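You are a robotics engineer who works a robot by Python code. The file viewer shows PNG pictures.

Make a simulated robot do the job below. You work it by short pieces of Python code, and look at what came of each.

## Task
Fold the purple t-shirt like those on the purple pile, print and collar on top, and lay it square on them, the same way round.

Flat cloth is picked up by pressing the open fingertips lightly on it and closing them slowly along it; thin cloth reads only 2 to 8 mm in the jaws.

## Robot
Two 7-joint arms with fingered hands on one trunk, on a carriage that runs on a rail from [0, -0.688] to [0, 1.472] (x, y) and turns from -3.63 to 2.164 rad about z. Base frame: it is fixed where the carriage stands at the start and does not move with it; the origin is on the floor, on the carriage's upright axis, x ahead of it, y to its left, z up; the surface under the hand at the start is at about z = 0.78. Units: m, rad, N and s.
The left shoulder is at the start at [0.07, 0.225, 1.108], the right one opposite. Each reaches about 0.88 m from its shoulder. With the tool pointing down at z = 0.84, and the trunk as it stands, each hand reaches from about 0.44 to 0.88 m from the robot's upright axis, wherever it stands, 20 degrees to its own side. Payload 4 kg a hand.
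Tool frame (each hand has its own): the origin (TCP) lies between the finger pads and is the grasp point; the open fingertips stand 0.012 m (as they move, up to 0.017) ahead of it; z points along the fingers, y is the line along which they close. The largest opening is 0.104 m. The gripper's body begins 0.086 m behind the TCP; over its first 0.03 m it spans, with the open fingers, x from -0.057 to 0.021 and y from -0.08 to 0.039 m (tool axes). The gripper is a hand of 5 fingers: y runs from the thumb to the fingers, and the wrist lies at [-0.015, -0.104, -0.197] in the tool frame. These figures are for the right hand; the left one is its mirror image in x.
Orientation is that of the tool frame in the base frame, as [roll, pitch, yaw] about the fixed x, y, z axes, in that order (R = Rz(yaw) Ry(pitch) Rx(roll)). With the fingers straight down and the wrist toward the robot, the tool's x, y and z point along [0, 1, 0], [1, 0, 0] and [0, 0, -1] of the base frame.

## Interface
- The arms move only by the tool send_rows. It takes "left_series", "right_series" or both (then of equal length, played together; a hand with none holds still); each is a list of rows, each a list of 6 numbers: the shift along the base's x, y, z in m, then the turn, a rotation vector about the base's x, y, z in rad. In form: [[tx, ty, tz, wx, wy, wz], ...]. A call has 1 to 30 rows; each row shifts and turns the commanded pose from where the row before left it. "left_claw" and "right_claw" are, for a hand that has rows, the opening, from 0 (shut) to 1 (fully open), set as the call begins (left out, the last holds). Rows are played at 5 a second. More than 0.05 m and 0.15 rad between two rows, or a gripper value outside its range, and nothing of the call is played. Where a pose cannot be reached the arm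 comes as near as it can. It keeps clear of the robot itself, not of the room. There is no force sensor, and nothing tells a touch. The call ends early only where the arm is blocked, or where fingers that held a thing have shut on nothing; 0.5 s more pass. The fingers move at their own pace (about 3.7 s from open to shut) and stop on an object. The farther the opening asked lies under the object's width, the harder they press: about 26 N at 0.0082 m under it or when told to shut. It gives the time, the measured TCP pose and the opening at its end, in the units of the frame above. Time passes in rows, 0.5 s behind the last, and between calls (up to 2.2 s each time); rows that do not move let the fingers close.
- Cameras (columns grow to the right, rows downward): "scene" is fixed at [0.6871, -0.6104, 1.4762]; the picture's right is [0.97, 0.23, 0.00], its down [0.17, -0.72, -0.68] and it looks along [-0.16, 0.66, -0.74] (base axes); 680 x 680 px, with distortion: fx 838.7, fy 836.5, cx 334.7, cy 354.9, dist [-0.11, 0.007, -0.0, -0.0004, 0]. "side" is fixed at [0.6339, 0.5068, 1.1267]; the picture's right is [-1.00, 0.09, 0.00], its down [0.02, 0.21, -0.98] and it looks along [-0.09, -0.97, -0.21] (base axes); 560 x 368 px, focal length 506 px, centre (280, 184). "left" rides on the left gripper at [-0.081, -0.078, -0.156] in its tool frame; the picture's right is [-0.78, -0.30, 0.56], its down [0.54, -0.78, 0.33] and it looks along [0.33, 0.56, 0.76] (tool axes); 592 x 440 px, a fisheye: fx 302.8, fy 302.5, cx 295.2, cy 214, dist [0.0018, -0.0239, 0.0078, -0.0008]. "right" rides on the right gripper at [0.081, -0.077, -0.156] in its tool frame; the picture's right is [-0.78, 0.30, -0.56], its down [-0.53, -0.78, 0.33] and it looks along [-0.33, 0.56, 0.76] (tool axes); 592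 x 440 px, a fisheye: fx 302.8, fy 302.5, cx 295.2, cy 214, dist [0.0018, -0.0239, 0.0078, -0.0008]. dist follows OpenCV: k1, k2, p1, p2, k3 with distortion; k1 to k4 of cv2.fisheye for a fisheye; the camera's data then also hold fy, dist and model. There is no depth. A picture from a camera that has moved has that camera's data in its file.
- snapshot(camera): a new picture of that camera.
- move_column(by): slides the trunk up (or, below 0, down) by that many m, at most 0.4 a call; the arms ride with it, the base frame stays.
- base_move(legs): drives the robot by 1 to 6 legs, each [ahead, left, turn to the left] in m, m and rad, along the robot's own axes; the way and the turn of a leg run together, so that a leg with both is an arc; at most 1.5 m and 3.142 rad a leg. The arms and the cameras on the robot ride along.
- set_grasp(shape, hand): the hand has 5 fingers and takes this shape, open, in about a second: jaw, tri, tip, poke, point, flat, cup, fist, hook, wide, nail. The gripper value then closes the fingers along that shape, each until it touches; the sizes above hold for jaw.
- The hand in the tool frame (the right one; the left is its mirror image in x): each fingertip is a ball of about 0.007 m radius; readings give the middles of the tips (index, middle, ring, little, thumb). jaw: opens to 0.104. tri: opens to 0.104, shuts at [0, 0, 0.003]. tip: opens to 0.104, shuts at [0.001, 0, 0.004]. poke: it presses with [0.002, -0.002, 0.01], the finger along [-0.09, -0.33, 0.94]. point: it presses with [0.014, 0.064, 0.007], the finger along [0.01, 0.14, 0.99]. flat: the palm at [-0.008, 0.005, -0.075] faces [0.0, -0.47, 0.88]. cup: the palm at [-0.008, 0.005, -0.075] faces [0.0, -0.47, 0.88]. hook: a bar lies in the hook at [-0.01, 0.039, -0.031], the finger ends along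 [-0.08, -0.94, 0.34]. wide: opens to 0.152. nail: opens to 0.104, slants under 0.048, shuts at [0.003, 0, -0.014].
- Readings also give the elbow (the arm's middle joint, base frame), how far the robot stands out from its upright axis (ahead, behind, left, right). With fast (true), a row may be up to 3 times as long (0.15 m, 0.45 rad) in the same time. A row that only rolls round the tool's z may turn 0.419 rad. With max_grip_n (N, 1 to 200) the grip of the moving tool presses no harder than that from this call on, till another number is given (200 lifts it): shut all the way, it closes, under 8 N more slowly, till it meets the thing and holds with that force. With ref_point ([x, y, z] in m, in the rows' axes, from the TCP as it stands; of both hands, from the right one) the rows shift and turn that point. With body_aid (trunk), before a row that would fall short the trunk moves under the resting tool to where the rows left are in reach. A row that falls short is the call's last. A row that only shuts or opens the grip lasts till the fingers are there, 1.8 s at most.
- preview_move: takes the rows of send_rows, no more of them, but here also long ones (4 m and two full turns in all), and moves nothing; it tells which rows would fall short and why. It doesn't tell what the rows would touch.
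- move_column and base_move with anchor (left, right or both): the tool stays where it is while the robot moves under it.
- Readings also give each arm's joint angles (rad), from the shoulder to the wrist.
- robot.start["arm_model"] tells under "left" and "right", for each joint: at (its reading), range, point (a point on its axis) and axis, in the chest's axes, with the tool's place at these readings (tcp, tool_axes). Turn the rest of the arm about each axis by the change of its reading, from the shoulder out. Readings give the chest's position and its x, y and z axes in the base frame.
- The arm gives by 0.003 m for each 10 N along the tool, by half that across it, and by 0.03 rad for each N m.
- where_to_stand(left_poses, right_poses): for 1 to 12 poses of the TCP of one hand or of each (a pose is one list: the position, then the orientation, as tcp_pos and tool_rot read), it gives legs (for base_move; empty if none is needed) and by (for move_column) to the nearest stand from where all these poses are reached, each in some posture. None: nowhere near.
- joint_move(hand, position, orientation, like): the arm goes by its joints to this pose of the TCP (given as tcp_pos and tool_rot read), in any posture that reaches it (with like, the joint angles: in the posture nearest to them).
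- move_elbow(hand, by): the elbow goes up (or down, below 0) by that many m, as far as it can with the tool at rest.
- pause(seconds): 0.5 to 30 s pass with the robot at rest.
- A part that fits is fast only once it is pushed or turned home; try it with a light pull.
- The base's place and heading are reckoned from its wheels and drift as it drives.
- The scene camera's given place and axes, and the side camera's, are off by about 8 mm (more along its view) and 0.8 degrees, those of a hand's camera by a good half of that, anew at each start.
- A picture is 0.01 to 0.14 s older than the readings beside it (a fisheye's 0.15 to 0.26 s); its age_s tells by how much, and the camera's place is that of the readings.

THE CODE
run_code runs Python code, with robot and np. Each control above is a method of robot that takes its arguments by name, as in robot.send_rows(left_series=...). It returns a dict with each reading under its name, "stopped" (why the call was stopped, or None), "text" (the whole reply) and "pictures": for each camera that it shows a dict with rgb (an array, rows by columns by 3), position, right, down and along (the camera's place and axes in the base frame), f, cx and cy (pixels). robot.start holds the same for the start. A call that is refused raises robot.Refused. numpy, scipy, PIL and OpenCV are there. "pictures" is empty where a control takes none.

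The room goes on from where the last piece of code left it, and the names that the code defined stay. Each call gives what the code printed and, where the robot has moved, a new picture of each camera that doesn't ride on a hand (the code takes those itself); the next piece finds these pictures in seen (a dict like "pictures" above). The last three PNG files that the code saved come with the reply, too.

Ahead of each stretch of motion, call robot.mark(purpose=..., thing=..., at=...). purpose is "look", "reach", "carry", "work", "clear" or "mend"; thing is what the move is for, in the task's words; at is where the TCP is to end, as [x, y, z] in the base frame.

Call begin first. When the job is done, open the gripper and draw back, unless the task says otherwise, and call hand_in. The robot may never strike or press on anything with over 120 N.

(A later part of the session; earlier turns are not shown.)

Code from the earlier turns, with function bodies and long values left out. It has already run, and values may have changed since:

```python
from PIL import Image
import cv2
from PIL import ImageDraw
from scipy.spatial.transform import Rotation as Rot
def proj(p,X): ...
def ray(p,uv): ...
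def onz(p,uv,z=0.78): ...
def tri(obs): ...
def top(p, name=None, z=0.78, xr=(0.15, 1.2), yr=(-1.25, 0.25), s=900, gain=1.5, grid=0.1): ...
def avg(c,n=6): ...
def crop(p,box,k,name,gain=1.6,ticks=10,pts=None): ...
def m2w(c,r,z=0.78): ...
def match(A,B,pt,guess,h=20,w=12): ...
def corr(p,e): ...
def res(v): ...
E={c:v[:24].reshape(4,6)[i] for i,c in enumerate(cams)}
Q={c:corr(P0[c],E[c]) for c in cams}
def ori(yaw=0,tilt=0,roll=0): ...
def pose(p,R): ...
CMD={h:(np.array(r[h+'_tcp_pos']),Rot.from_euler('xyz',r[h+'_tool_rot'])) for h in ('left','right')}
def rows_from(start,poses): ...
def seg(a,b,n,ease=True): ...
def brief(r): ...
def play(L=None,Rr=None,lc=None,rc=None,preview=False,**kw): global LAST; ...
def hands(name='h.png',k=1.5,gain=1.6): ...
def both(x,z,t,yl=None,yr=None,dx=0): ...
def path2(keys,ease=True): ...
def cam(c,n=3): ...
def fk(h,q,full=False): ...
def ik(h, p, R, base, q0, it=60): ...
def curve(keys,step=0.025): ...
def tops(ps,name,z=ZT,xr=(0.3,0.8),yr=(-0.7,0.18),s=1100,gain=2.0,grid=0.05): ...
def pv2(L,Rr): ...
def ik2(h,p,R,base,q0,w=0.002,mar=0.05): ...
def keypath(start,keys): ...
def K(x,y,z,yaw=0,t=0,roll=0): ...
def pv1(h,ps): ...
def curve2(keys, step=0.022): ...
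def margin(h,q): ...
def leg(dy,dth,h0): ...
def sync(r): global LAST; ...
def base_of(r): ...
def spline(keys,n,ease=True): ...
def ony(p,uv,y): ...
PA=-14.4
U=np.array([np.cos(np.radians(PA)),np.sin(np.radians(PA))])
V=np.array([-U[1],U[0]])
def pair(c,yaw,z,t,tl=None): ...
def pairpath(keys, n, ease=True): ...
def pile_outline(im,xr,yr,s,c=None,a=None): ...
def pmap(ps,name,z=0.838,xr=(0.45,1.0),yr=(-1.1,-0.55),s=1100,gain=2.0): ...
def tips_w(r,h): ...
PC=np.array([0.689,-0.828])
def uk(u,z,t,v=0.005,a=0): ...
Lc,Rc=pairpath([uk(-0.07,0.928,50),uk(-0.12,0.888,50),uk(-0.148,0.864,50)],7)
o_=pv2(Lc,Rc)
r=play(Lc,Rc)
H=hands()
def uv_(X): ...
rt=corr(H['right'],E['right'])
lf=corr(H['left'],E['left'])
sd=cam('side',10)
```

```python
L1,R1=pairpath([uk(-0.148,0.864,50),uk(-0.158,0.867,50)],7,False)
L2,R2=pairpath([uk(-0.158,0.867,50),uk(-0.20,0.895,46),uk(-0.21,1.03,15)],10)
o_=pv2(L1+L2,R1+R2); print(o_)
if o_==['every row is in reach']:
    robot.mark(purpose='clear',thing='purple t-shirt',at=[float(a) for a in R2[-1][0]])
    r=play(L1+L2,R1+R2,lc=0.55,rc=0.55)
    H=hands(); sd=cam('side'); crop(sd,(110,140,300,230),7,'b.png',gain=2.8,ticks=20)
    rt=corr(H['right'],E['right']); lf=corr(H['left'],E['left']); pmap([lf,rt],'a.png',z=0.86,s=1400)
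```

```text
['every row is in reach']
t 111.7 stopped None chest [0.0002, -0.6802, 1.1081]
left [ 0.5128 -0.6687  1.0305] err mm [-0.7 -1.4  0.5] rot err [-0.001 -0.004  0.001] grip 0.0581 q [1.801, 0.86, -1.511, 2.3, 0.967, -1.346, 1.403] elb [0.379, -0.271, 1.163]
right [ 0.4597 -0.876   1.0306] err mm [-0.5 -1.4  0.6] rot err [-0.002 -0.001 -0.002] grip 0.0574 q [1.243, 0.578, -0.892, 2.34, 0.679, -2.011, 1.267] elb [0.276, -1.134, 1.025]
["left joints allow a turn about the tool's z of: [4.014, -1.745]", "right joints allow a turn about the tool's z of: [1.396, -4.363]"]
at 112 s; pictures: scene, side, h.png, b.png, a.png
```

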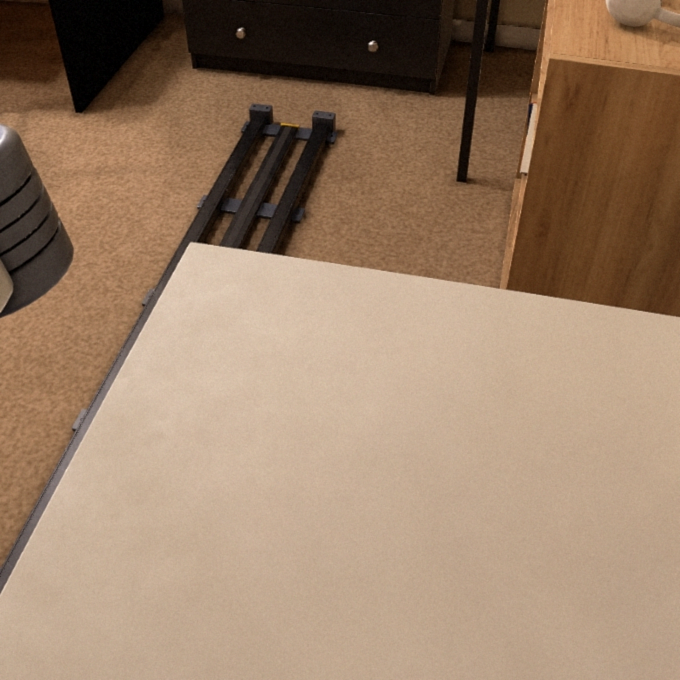

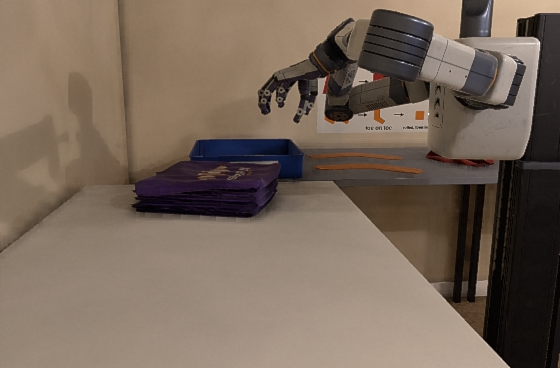

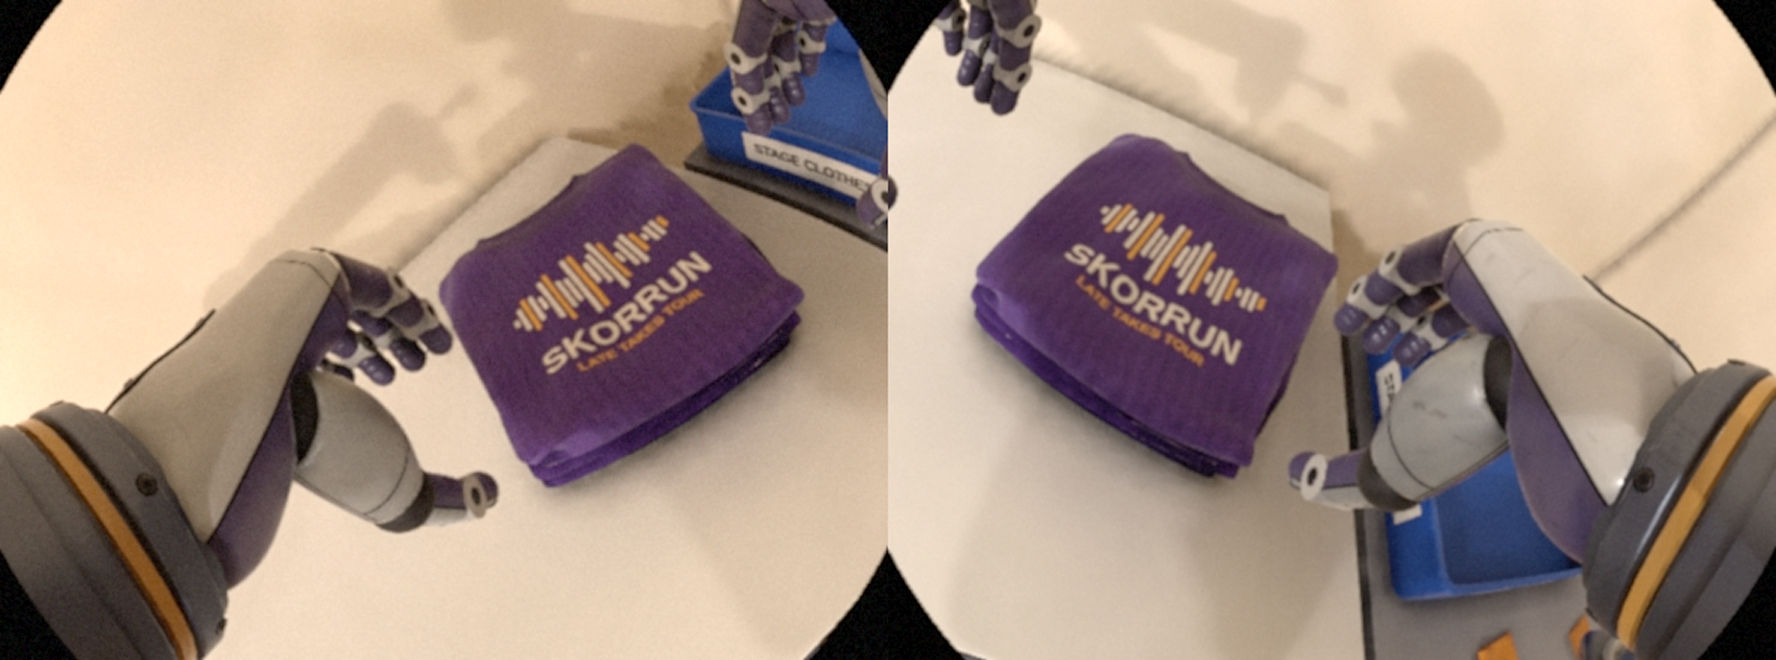

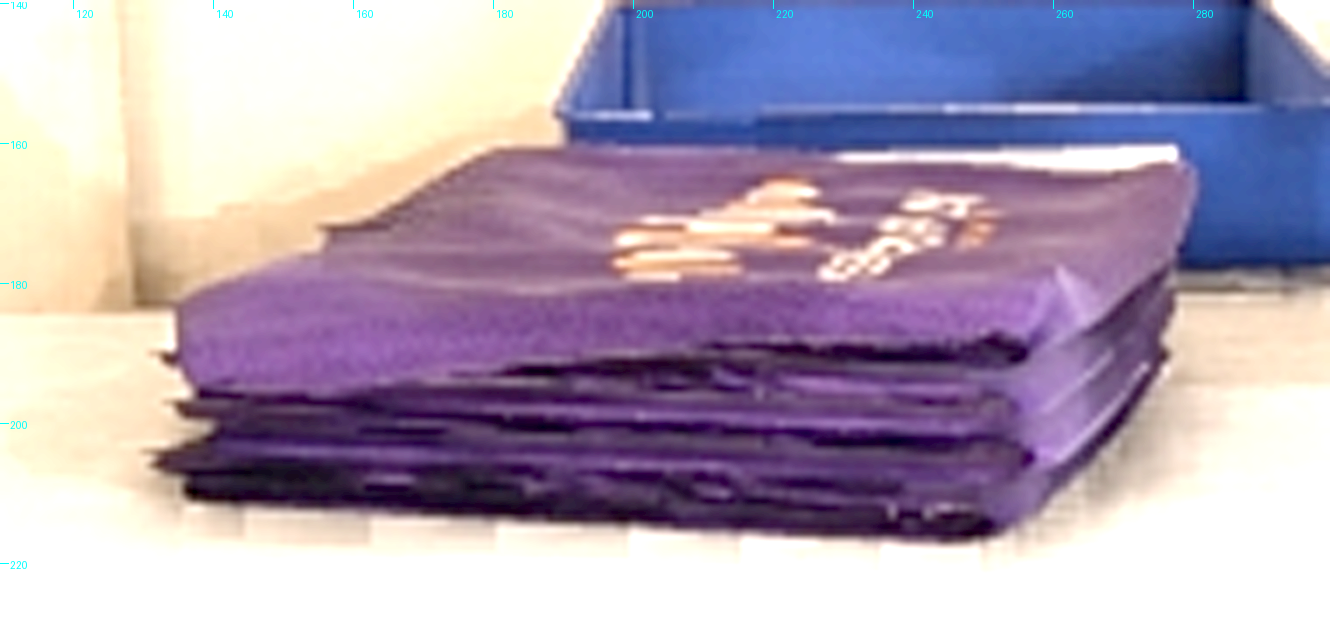

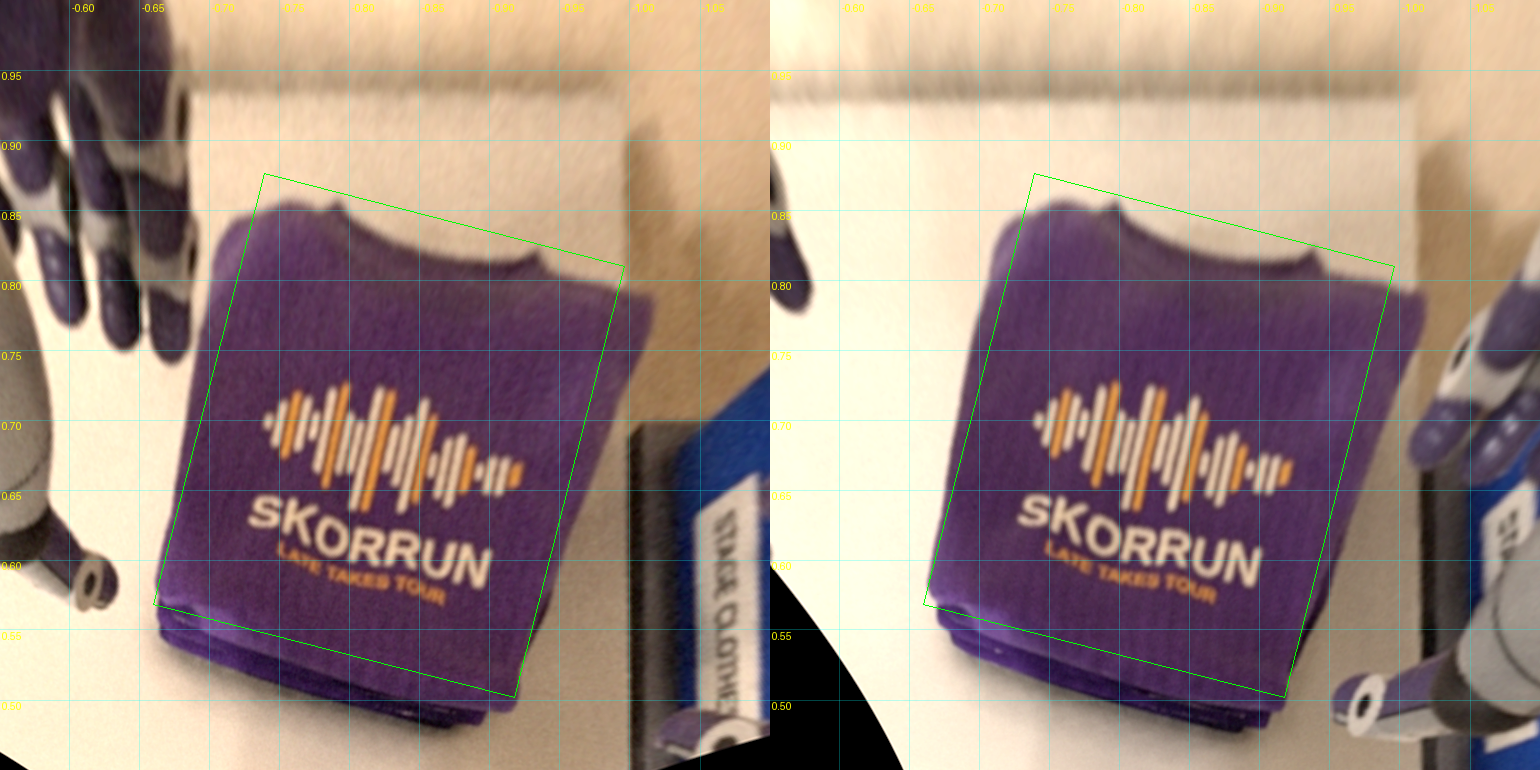

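```python
lf=cam('left',10); rt=cam('right',10)
crop(lf,(280,80,550,335),5,'a.png',gain=2.2,ticks=20); crop(rt,(45,75,315,330),5,'b.png',gain=2.2,ticks=20)
def uvmap(p,z,s=2200,gain=2.2):
    us=0.22-np.arange(int(0.44*s))/s; vs=0.2-np.arange(int(0.4*s))/s
    XY=PC+us[:,None,None]*U+vs[None,:,None]*V; X=np.concatenate([XY,np.full(XY.shape[:2]+(1,),z)],-1)
    q=proj(p,X).astype(np.float32); o=cv2.remap(p['rgb'],q[...,0],q[...,1],cv2.INTER_CUBIC)
    im=Image.fromarray((255*np.clip(o/255*gain,0,1)**0.8).astype(np.uint8)); d=ImageDraw.Draw(im,'RGBA')
    d.rectangle([(0.2-0.133)*s,(0.22-0.159)*s,(0.2+0.133)*s,(0.22+0.159)*s],outline=(0,255,0,255))
    for v in np.arange(-0.15,0.16,0.05): d.line([((0.2-v)*s,0),((0.2-v)*s,im.height)],fill=(0,255,255,60)); d.text(((0.2-v)*s+2,2),f'{v:.2f}',fill=(255,0,0,255))
    for u in np.arange(-0.2,0.21,0.05): d.line([(0,(0.22-u)*s),(im.width,(0.22-u)*s)],fill=(0,255,255,60)); d.text((2,(0.22-u)*s),f'{u:.2f}',fill=(255,0,0,255))
    return np.array(im)
Image.fromarray(np.concatenate([uvmap(lf,0.853),uvmap(rt,0.853)],1)).save('c.png')
print(uv_(lf['position']),uv_(rt['position']))
```

```text
[-0.331  0.05   1.171] [-0.329 -0.031  1.162]
at 112 s; pictures: a.png, b.png, c.png
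```

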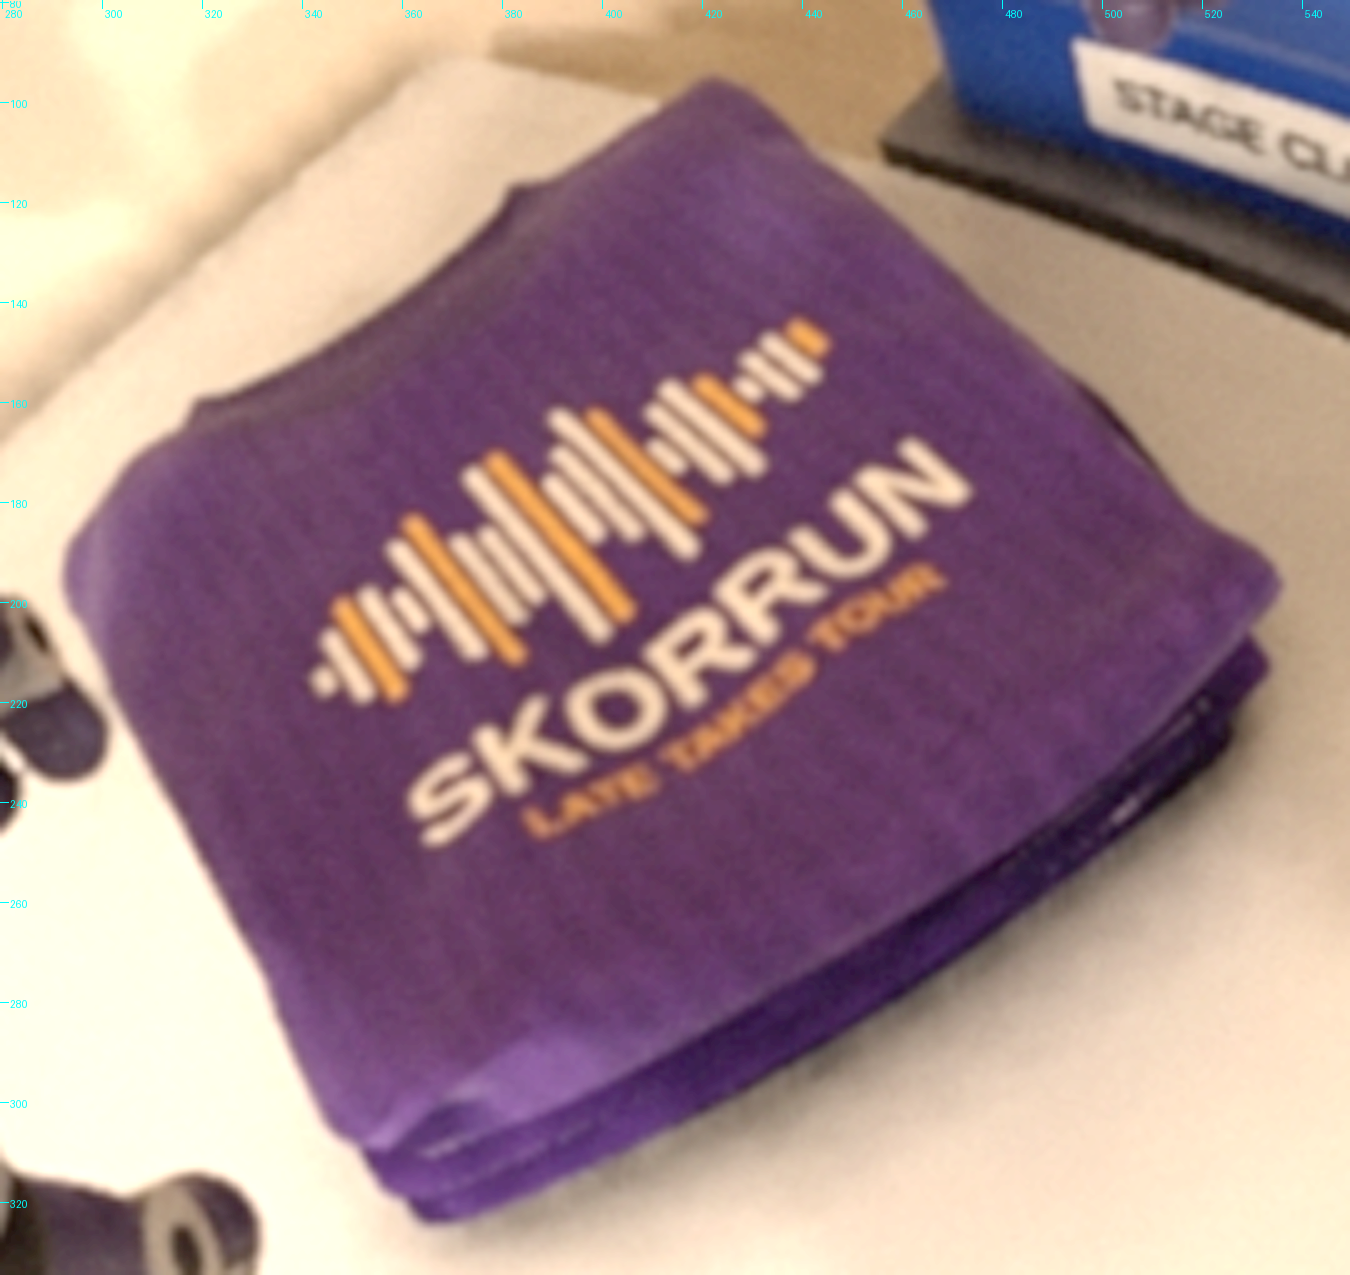

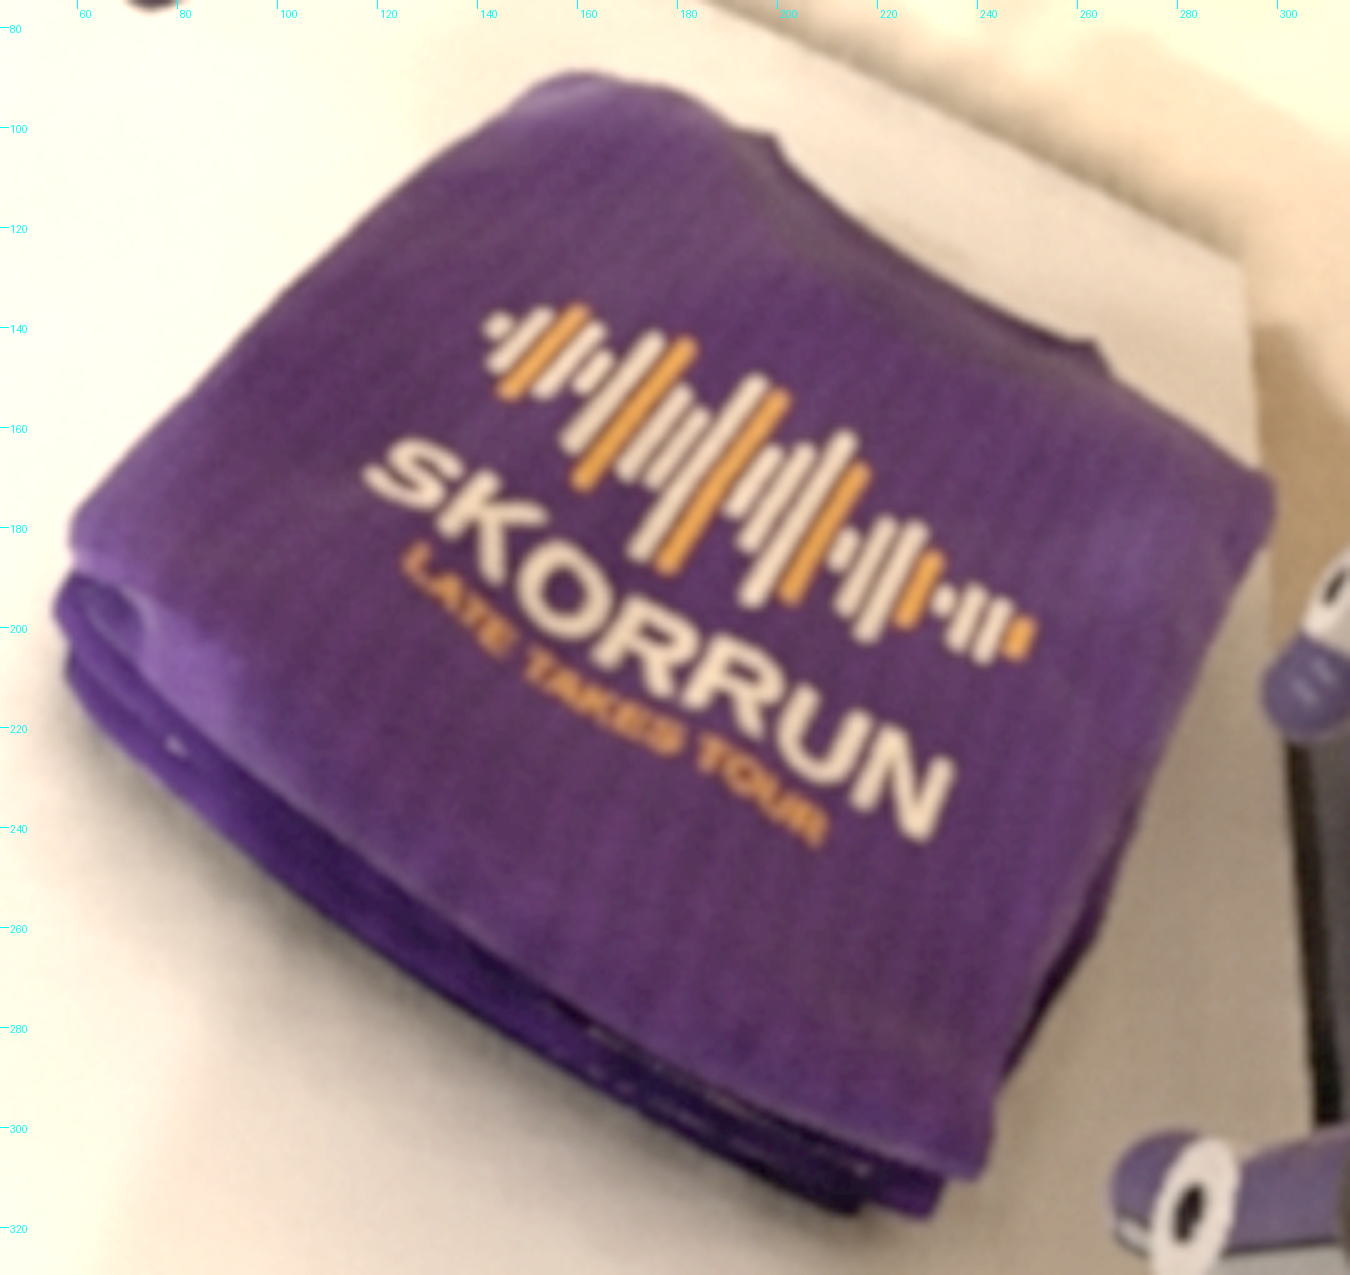

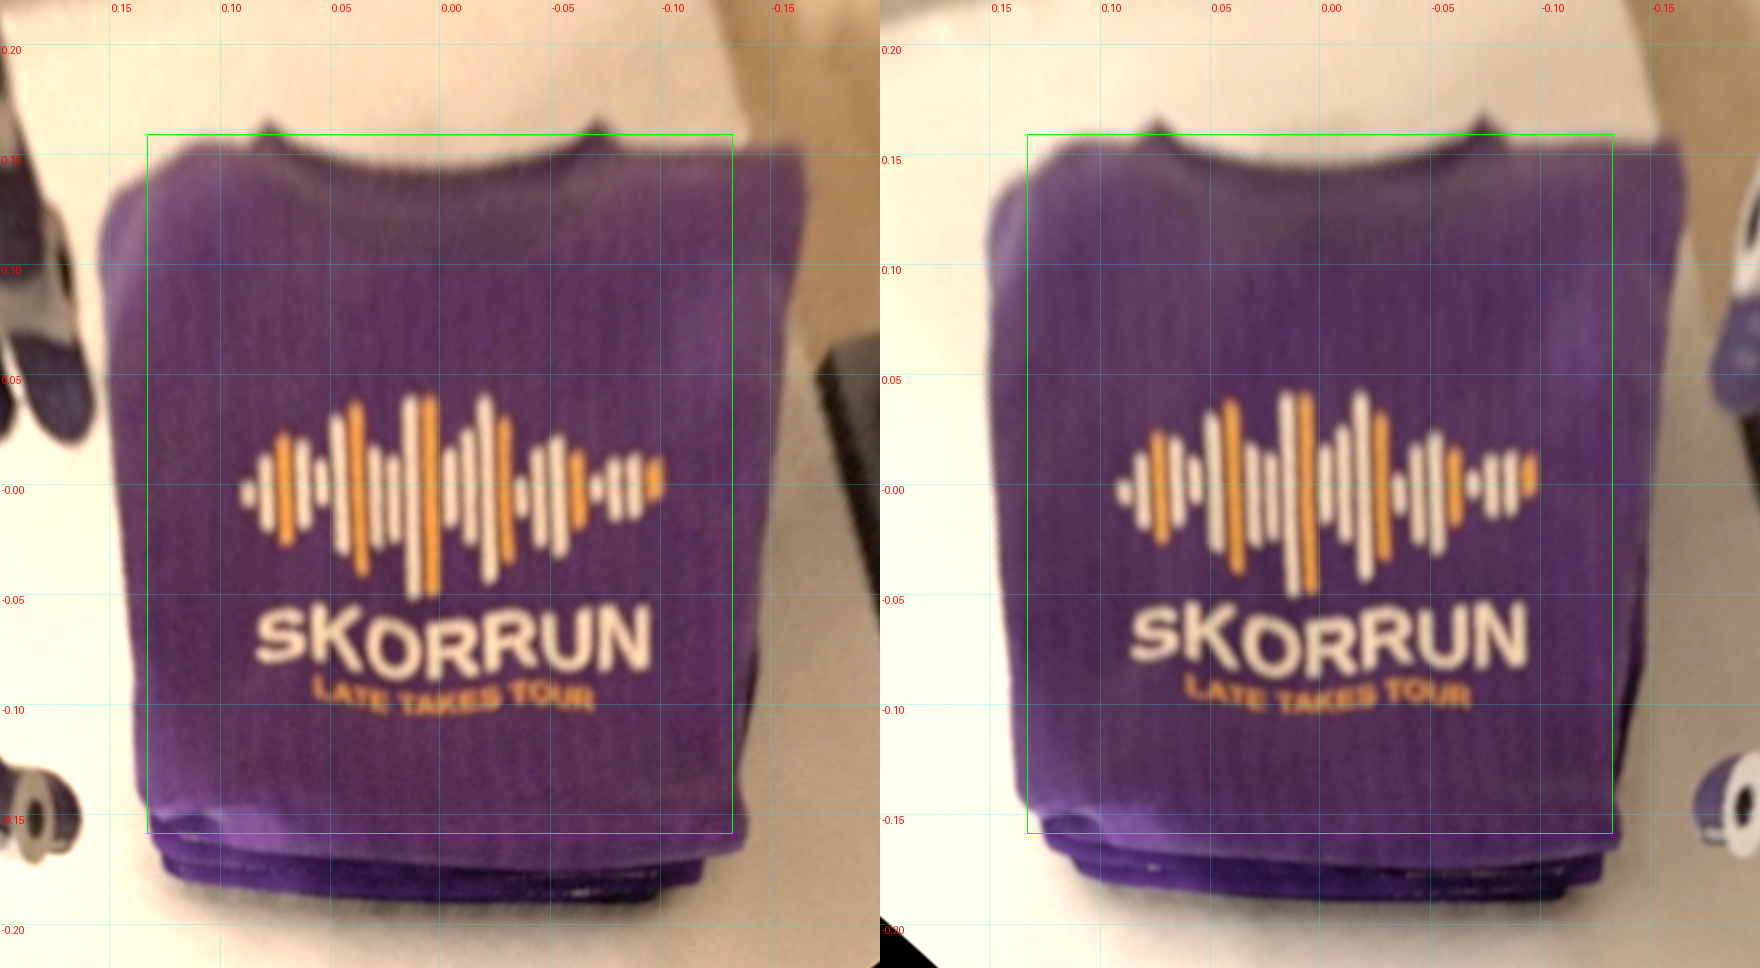

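```python
crop(lf,(440,20,592,180),6,'a.png',gain=2.0,ticks=20); crop(rt,(280,190,500,440),4,'b.png',gain=2.0,ticks=20)
print('bin rim far-front corner',tri([(lf,(460,69)),(sd,(189.5,155.5))]))
print('bin rim near-front corner',tri([(rt,(341,400)),(sd,(302,155))]))
for n,o in {'tipL':[(lf,(320,159.5)),(rt,(199,101.5))],'tipR':[(lf,(382,116.5)),(rt,(263,143))],'FR':[(lf,(423,95.5)),(rt,(299,171)),(sd,(178,161))]}.items():
    X,e=tri(o); print(n,uv_(X),e)
def flatR(h,pitch,yaw=0,lean=0):
    s=1 if h=='right' else -1
    a=np.radians(PA-s*yaw); u=np.array([np.cos(a),np.sin(a),0]); v=np.array([-u[1],u[0],0]); zz=np.array([0,0,1.])
    f=u*np.cos(np.radians(pitch))-zz*np.sin(np.radians(pitch)); n=s*v
    n=Rot.from_rotvec(-s*u*np.radians(lean)).apply(n); f=Rot.from_rotvec(-s*u*np.radians(lean)).apply(f)
    c,sn=0.882,0.471
    return Rot.from_matrix(np.stack([np.cross(f,n),c*f-sn*n,sn*f+c*n],1))
def flatK(h,u,v,z,pitch,yaw=0,lean=0):
    # (u,v,z): pad of the middle fingertip
    R=flatR(h,pitch,yaw,lean); s=1 if h=='right' else -1
    pad=np.array([-0.011*s,0.106,-0.019])+0.007*np.array([0,-0.471,0.882])
    return np.r_[PC+u*U+v*V,z]-R.apply(pad),R
b=base_of(r)
for h,v,q0 in (('left',0.17,r['left_joint angles']),('right',-0.178,r['right_joint angles'])):
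    for pitch in (20,30):
        k=flatK(h,0.14,v,0.845,pitch,3); q,e,el,wr=ik2(h,k[0],k[1],b,np.array(q0),mar=0.1); print(h,pitch,round(e,4),np.round(q,2),np.round(el,2),np.round(wr,3))
```

```text
bin rim far-front corner (array([ 0.76668044, -1.12636464,  0.85751975]), [array([-0., -0.]), array([ 0., -0.])])
bin rim near-front corner (array([ 0.39963565, -1.05990491,  0.86376156]), [array([ 1.7, -7.1]), array([3.1, 0.8])])
tipL [0.178 0.077 0.844] [array([-0.2, -0.4]), array([-0.3,  0.4])]
tipR [ 0.175 -0.075  0.847] [array([-0.1, -0.1]), array([-0.1,  0.1])]
FR [ 0.147 -0.161  0.857] [array([-1.6, -0.8]), array([0.3, 0.9]), array([0.5, 0.4])]
left 20 0.0001 [ 0.92  0.47 -0.96  1.24  0.71 -0.37  1.97] [ 0.38 -0.38  0.93] [ 0.63  -0.584  0.934]
left 30 0.0 [ 1.12  0.51 -1.17  1.2   0.96 -0.49  2.02] [ 0.41 -0.37  0.98] [ 0.649 -0.588  0.976]
right 20 0.0 [ 0.6   0.3  -0.33  1.4   0.55 -0.64  1.63] [ 0.21 -1.04  0.85] [ 0.518 -1.021  0.934]
right 30 0.0 [ 0.71  0.33 -0.38  1.37  0.6  -0.85  1.74] [ 0.23 -1.06  0.88] [ 0.536 -1.027  0.976]
at 112 s; pictures: a.png, b.png
```

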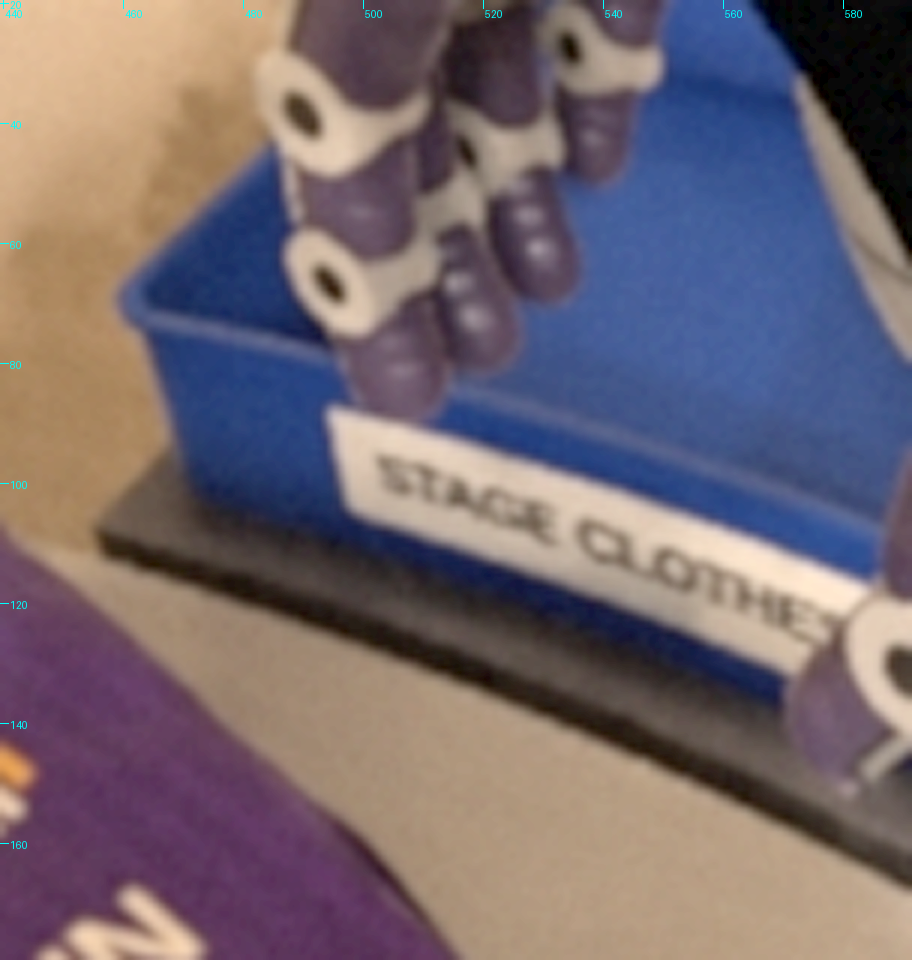

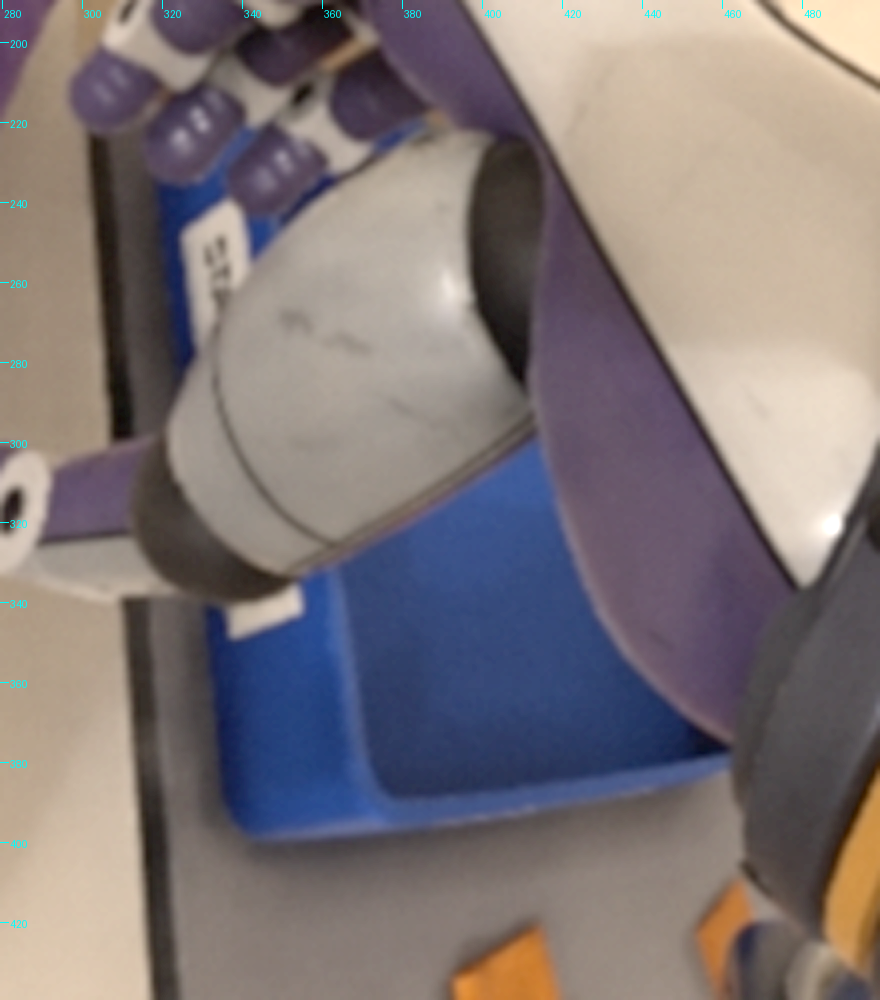

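```python
robot.mark(purpose='reach',thing='purple t-shirt',at=[float(a) for a in flatK('right',0.14,-0.18,0.84,30,3)[0]])
for h in ('left','right'):
    r=robot.set_grasp(shape='flat',hand=h)
print(r['left_fingertips'],r['right_fingertips'],r['left_grip_width'],r['right_grip_width']); brief(r)
Lp=spline([CMD['left'],flatK('left',0.07,0.18,0.95,28,3),flatK('left',0.135,0.18,0.88,30,3),flatK('left',0.14,0.172,0.837,30,3)],18)
Rp=spline([CMD['right'],flatK('right',0.07,-0.185,0.95,28,3),flatK('right',0.135,-0.187,0.88,30,3),flatK('right',0.14,-0.18,0.84,30,3)],18)
for ps,h in ((Lp,'left'),(Rp,'right')):
    A=np.array(rows_from(CMD[h],ps)); print(np.linalg.norm(A[:,:3],axis=1).max(),np.linalg.norm(A[:,3:],axis=1).max())
    T_=np.array(r[h+'_fingertips'])
    for k in ps[5::3]: print(h,[uv_(k[0]+k[1].apply(t)).tolist() for t in T_])
print(pv2(Lp,Rp))
```

```text
[[-0.0129, 0.0956, -0.0242], [0.0108, 0.1055, -0.019], [0.0328, 0.0967, -0.0245], [0.0547, 0.0743, -0.0365], [-0.0412, 0.0575, -0.0467]] [[0.0114, 0.0917, -0.02], [-0.0104, 0.1042, -0.0169], [-0.0315, 0.0943, -0.021], [-0.0528, 0.0715, -0.0317], [0.0471, 0.0539, -0.0454]] 0.0961 0.0961
t 113.5 stopped None chest [0.0001, -0.6804, 1.1082]
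left [ 0.5128 -0.6687  1.0305] err mm [-0.7 -1.4  0.5] rot err [-0.001 -0.004  0.001] grip 0.0961 q [1.799, 0.862, -1.511, 2.302, 0.967, -1.346, 1.403] elb [0.379, -0.271, 1.163]
right [ 0.4599 -0.8763  1.0302] err mm [-0.3 -1.7  0.2] rot err [-0.001 -0.003 -0.002] grip 0.0961 q [1.239, 0.578, -0.892, 2.342, 0.675, -2.009, 1.267] elb [0.275, -1.134, 1.025]
0.035691128253199776 0.13751863382522733
left [[-0.052, 0.146, 1.061], [-0.045, 0.165, 1.044], [-0.059, 0.182, 1.035], [-0.087, 0.199, 1.029], [-0.088, 0.125, 1.093]]
left [[0.001, 0.171, 1.032], [0.003, 0.183, 1.009], [-0.014, 0.193, 0.995], [-0.045, 0.203, 0.987], [-0.031, 0.157, 1.072]]
left [[0.054, 0.185, 0.991], [0.053, 0.188, 0.965], [0.034, 0.19, 0.95], [0.002, 0.191, 0.942], [0.027, 0.182, 1.036]]
left [[0.122, 0.189, 0.936], [0.12, 0.189, 0.909], [0.1, 0.189, 0.895], [0.067, 0.187, 0.889], [0.097, 0.19, 0.982]]
left [[0.142, 0.179, 0.864], [0.139, 0.179, 0.837], [0.119, 0.178, 0.824], [0.086, 0.177, 0.817], [0.117, 0.179, 0.91]]
0.034939511220633664 0.13667316720585387
right [[-0.056, -0.144, 1.056], [-0.048, -0.163, 1.042], [-0.064, -0.179, 1.033], [-0.093, -0.194, 1.028], [-0.09, -0.116, 1.094]]
right [[-0.004, -0.169, 1.029], [-0.0, -0.183, 1.008], [-0.018, -0.192, 0.995], [-0.049, -0.199, 0.987], [-0.032, -0.152, 1.076]]
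right [[0.05, -0.184, 0.99], [0.052, -0.19, 0.966], [0.033, -0.191, 0.952], [0.001, -0.19, 0.944], [0.026, -0.182, 1.043]]
right [[0.117, -0.189, 0.937], [0.117, -0.192, 0.912], [0.097, -0.19, 0.899], [0.065, -0.187, 0.893], [0.095, -0.192, 0.991]]
right [[0.14, -0.181, 0.866], [0.14, -0.184, 0.841], [0.12, -0.182, 0.828], [0.088, -0.179, 0.822], [0.118, -0.185, 0.92]]
['every row is in reach']
at 114 s; pictures: scene, side
```

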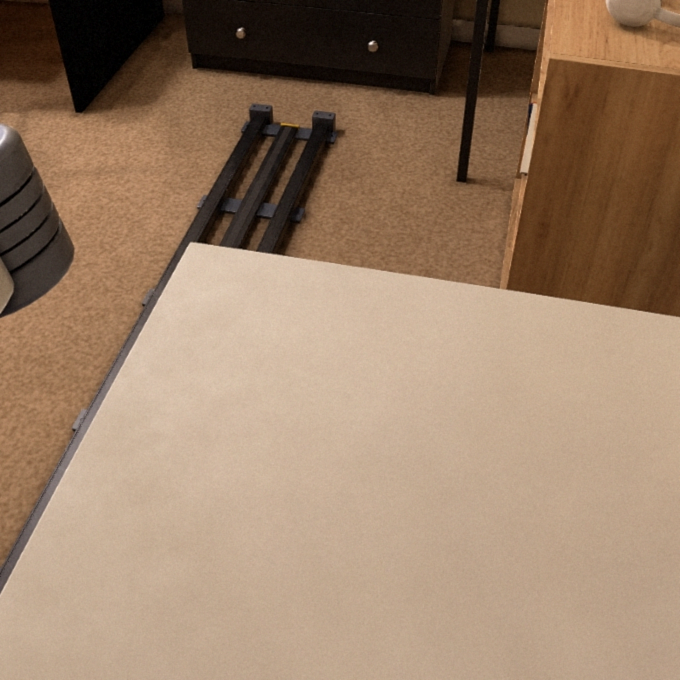

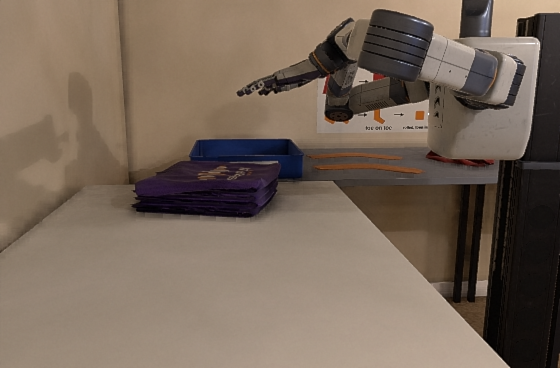

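```python
robot.mark(purpose='reach',thing='purple t-shirt',at=[float(a) for a in Rp[-1][0]])
r=play(Lp,Rp)
for h in ('left','right'): print([uv_(t).tolist() for t in tips_w(r,h)])
H=hands(); sd=cam('side'); crop(sd,(110,110,300,230),7,'b.png',gain=2.8,ticks=20)
```

```text
t 118.2 stopped None chest [-0.0, -0.6804, 1.1087]
left [ 0.7887 -0.7429  0.8888] err mm [-0.5 -1.6 -0. ] rot err [ 0.002 -0.001 -0.001] grip 0.0961 q [1.213, 0.531, -1.367, 1.183, 0.991, -0.389, 2.129] elb [0.417, -0.369, 1.006]
right [ 0.7325 -0.9611  0.8916] err mm [-0.6 -1.2 -0.2] rot err [-0.    -0.005  0.001] grip 0.0961 q [0.749, 0.424, -0.524, 1.367, 0.651, -0.766, 1.84] elb [0.229, -1.083, 0.89]
["left joints allow a turn about the tool's z of: [1.571, -1.222]", "right joints allow a turn about the tool's z of: [1.571, -1.92]"]
[[0.142, 0.177, 0.864], [0.139, 0.177, 0.838], [0.121, 0.177, 0.823], [0.087, 0.175, 0.817], [0.117, 0.178, 0.91]]
[[0.141, -0.189, 0.866], [0.14, -0.188, 0.84], [0.12, -0.188, 0.826], [0.087, -0.187, 0.82], [0.116, -0.189, 0.912]]
at 118 s; pictures: scene, side, h.png, b.png
```

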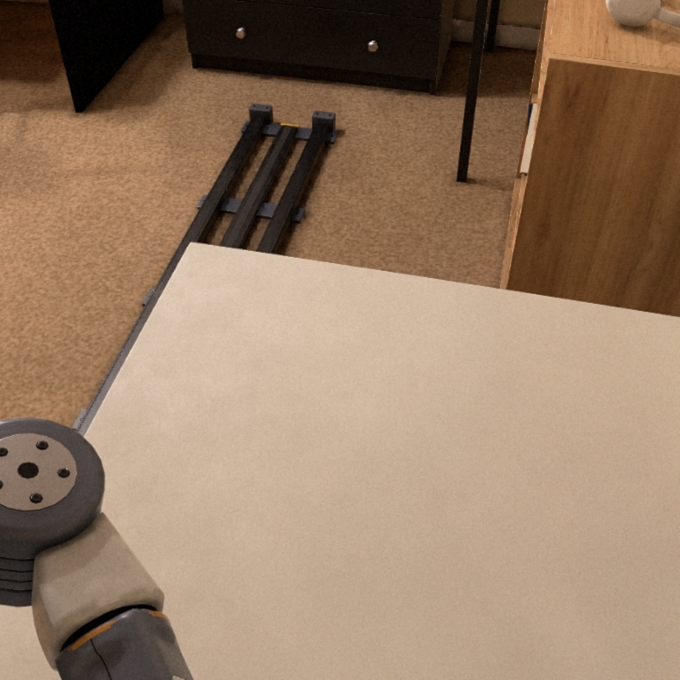

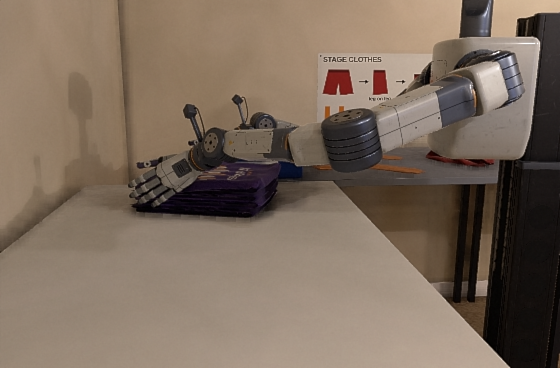

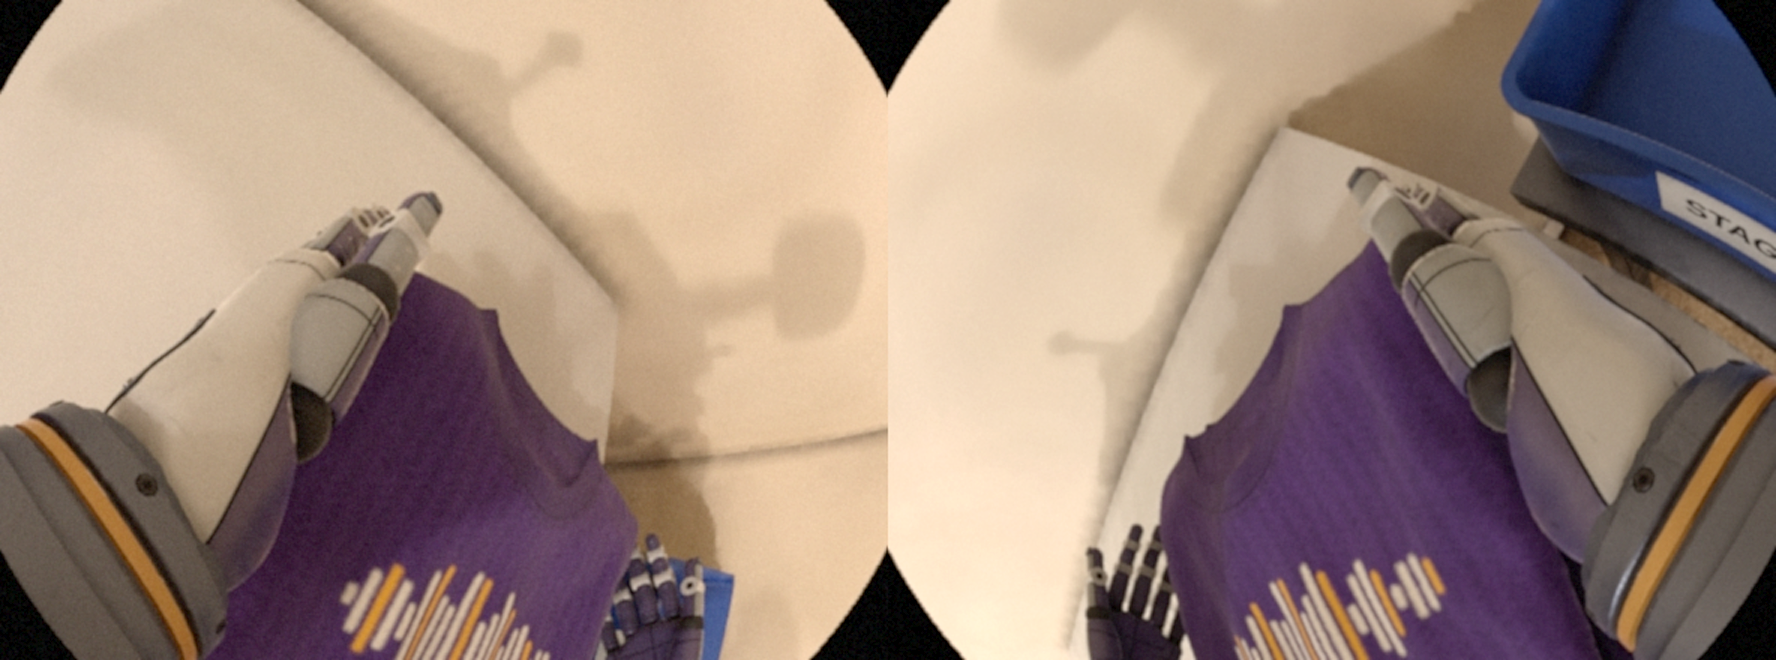

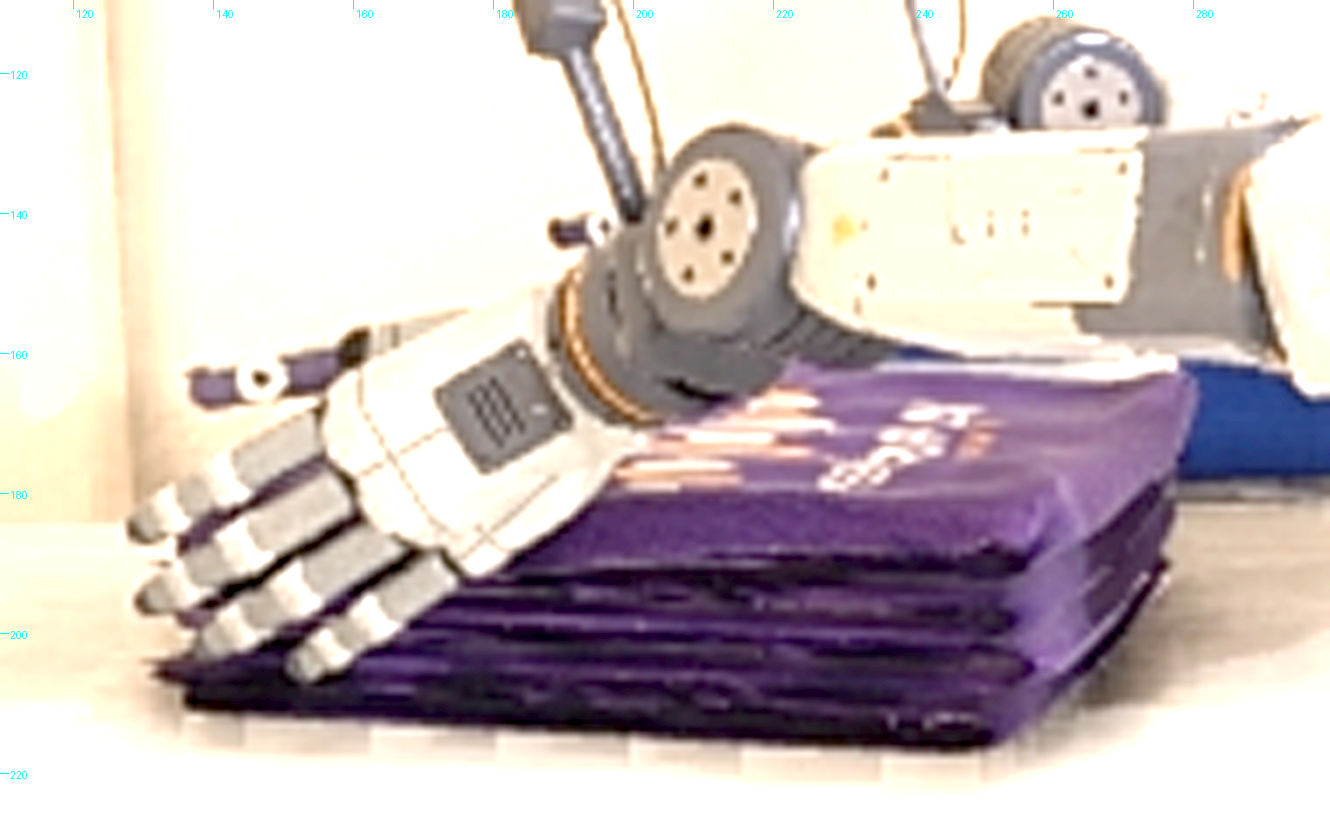

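```python
Lp=seg(CMD['left'],flatK('left',0.142,0.142,0.84,30,0),9); Rp=seg(CMD['right'],flatK('right',0.142,-0.138,0.843,30,0),9)
robot.mark(purpose='work',thing='purple t-shirt',at=[float(a) for a in Rp[-1][0]])
r=play(Lp,Rp)
for h in ('left','right'): print([uv_(t).tolist() for t in tips_w(r,h)], r[h+'_fingertips'])
H=hands(); sd=cam('side'); crop(sd,(110,110,300,230),7,'b.png',gain=2.8,ticks=20)
rt=corr(H['right'],E['right']); lf=corr(H['left'],E['left'])
Image.fromarray(np.concatenate([uvmap(lf,0.858,s=1800),uvmap(rt,0.858,s=1800)],1)).save('c.png')
```

```text
t 120.5 stopped None chest [0.0002, -0.6807, 1.1087]
left [ 0.7816 -0.7677  0.8921] err mm [ 0.2 -1.   0.3] rot err [ 0.003 -0.001  0.005] grip 0.0961 q [1.229, 0.492, -1.381, 1.164, 1.051, -0.389, 2.068] elb [0.422, -0.383, 1.009]
right [ 0.7403 -0.9248  0.8946] err mm [-1.2 -2.5 -0.2] rot err [-0.005  0.002 -0.002] grip 0.0961 q [0.789, 0.377, -0.569, 1.342, 0.651, -0.775, 1.836] elb [0.244, -1.07, 0.895]
["left joints allow a turn about the tool's z of: [1.396, -1.222]", "right joints allow a turn about the tool's z of: [1.571, -1.92]"]
[[0.144, 0.148, 0.867], [0.142, 0.148, 0.841], [0.123, 0.149, 0.826], [0.089, 0.149, 0.821], [0.12, 0.15, 0.914]] [[-0.0129, 0.0956, -0.0242], [0.0108, 0.1055, -0.019], [0.033, 0.0983, -0.0237], [0.0547, 0.0743, -0.0365], [-0.0412, 0.0575, -0.0467]]
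[[0.143, -0.148, 0.869], [0.141, -0.148, 0.844], [0.122, -0.149, 0.828], [0.089, -0.15, 0.822], [0.118, -0.149, 0.915]] [[0.0122, 0.0957, -0.025], [-0.0106, 0.1059, -0.0191], [-0.0336, 0.098, -0.0248], [-0.0553, 0.0761, -0.0373], [0.0398, 0.0569, -0.0471]]
at 122 s; pictures: scene, side, h.png, b.png, c.png
```

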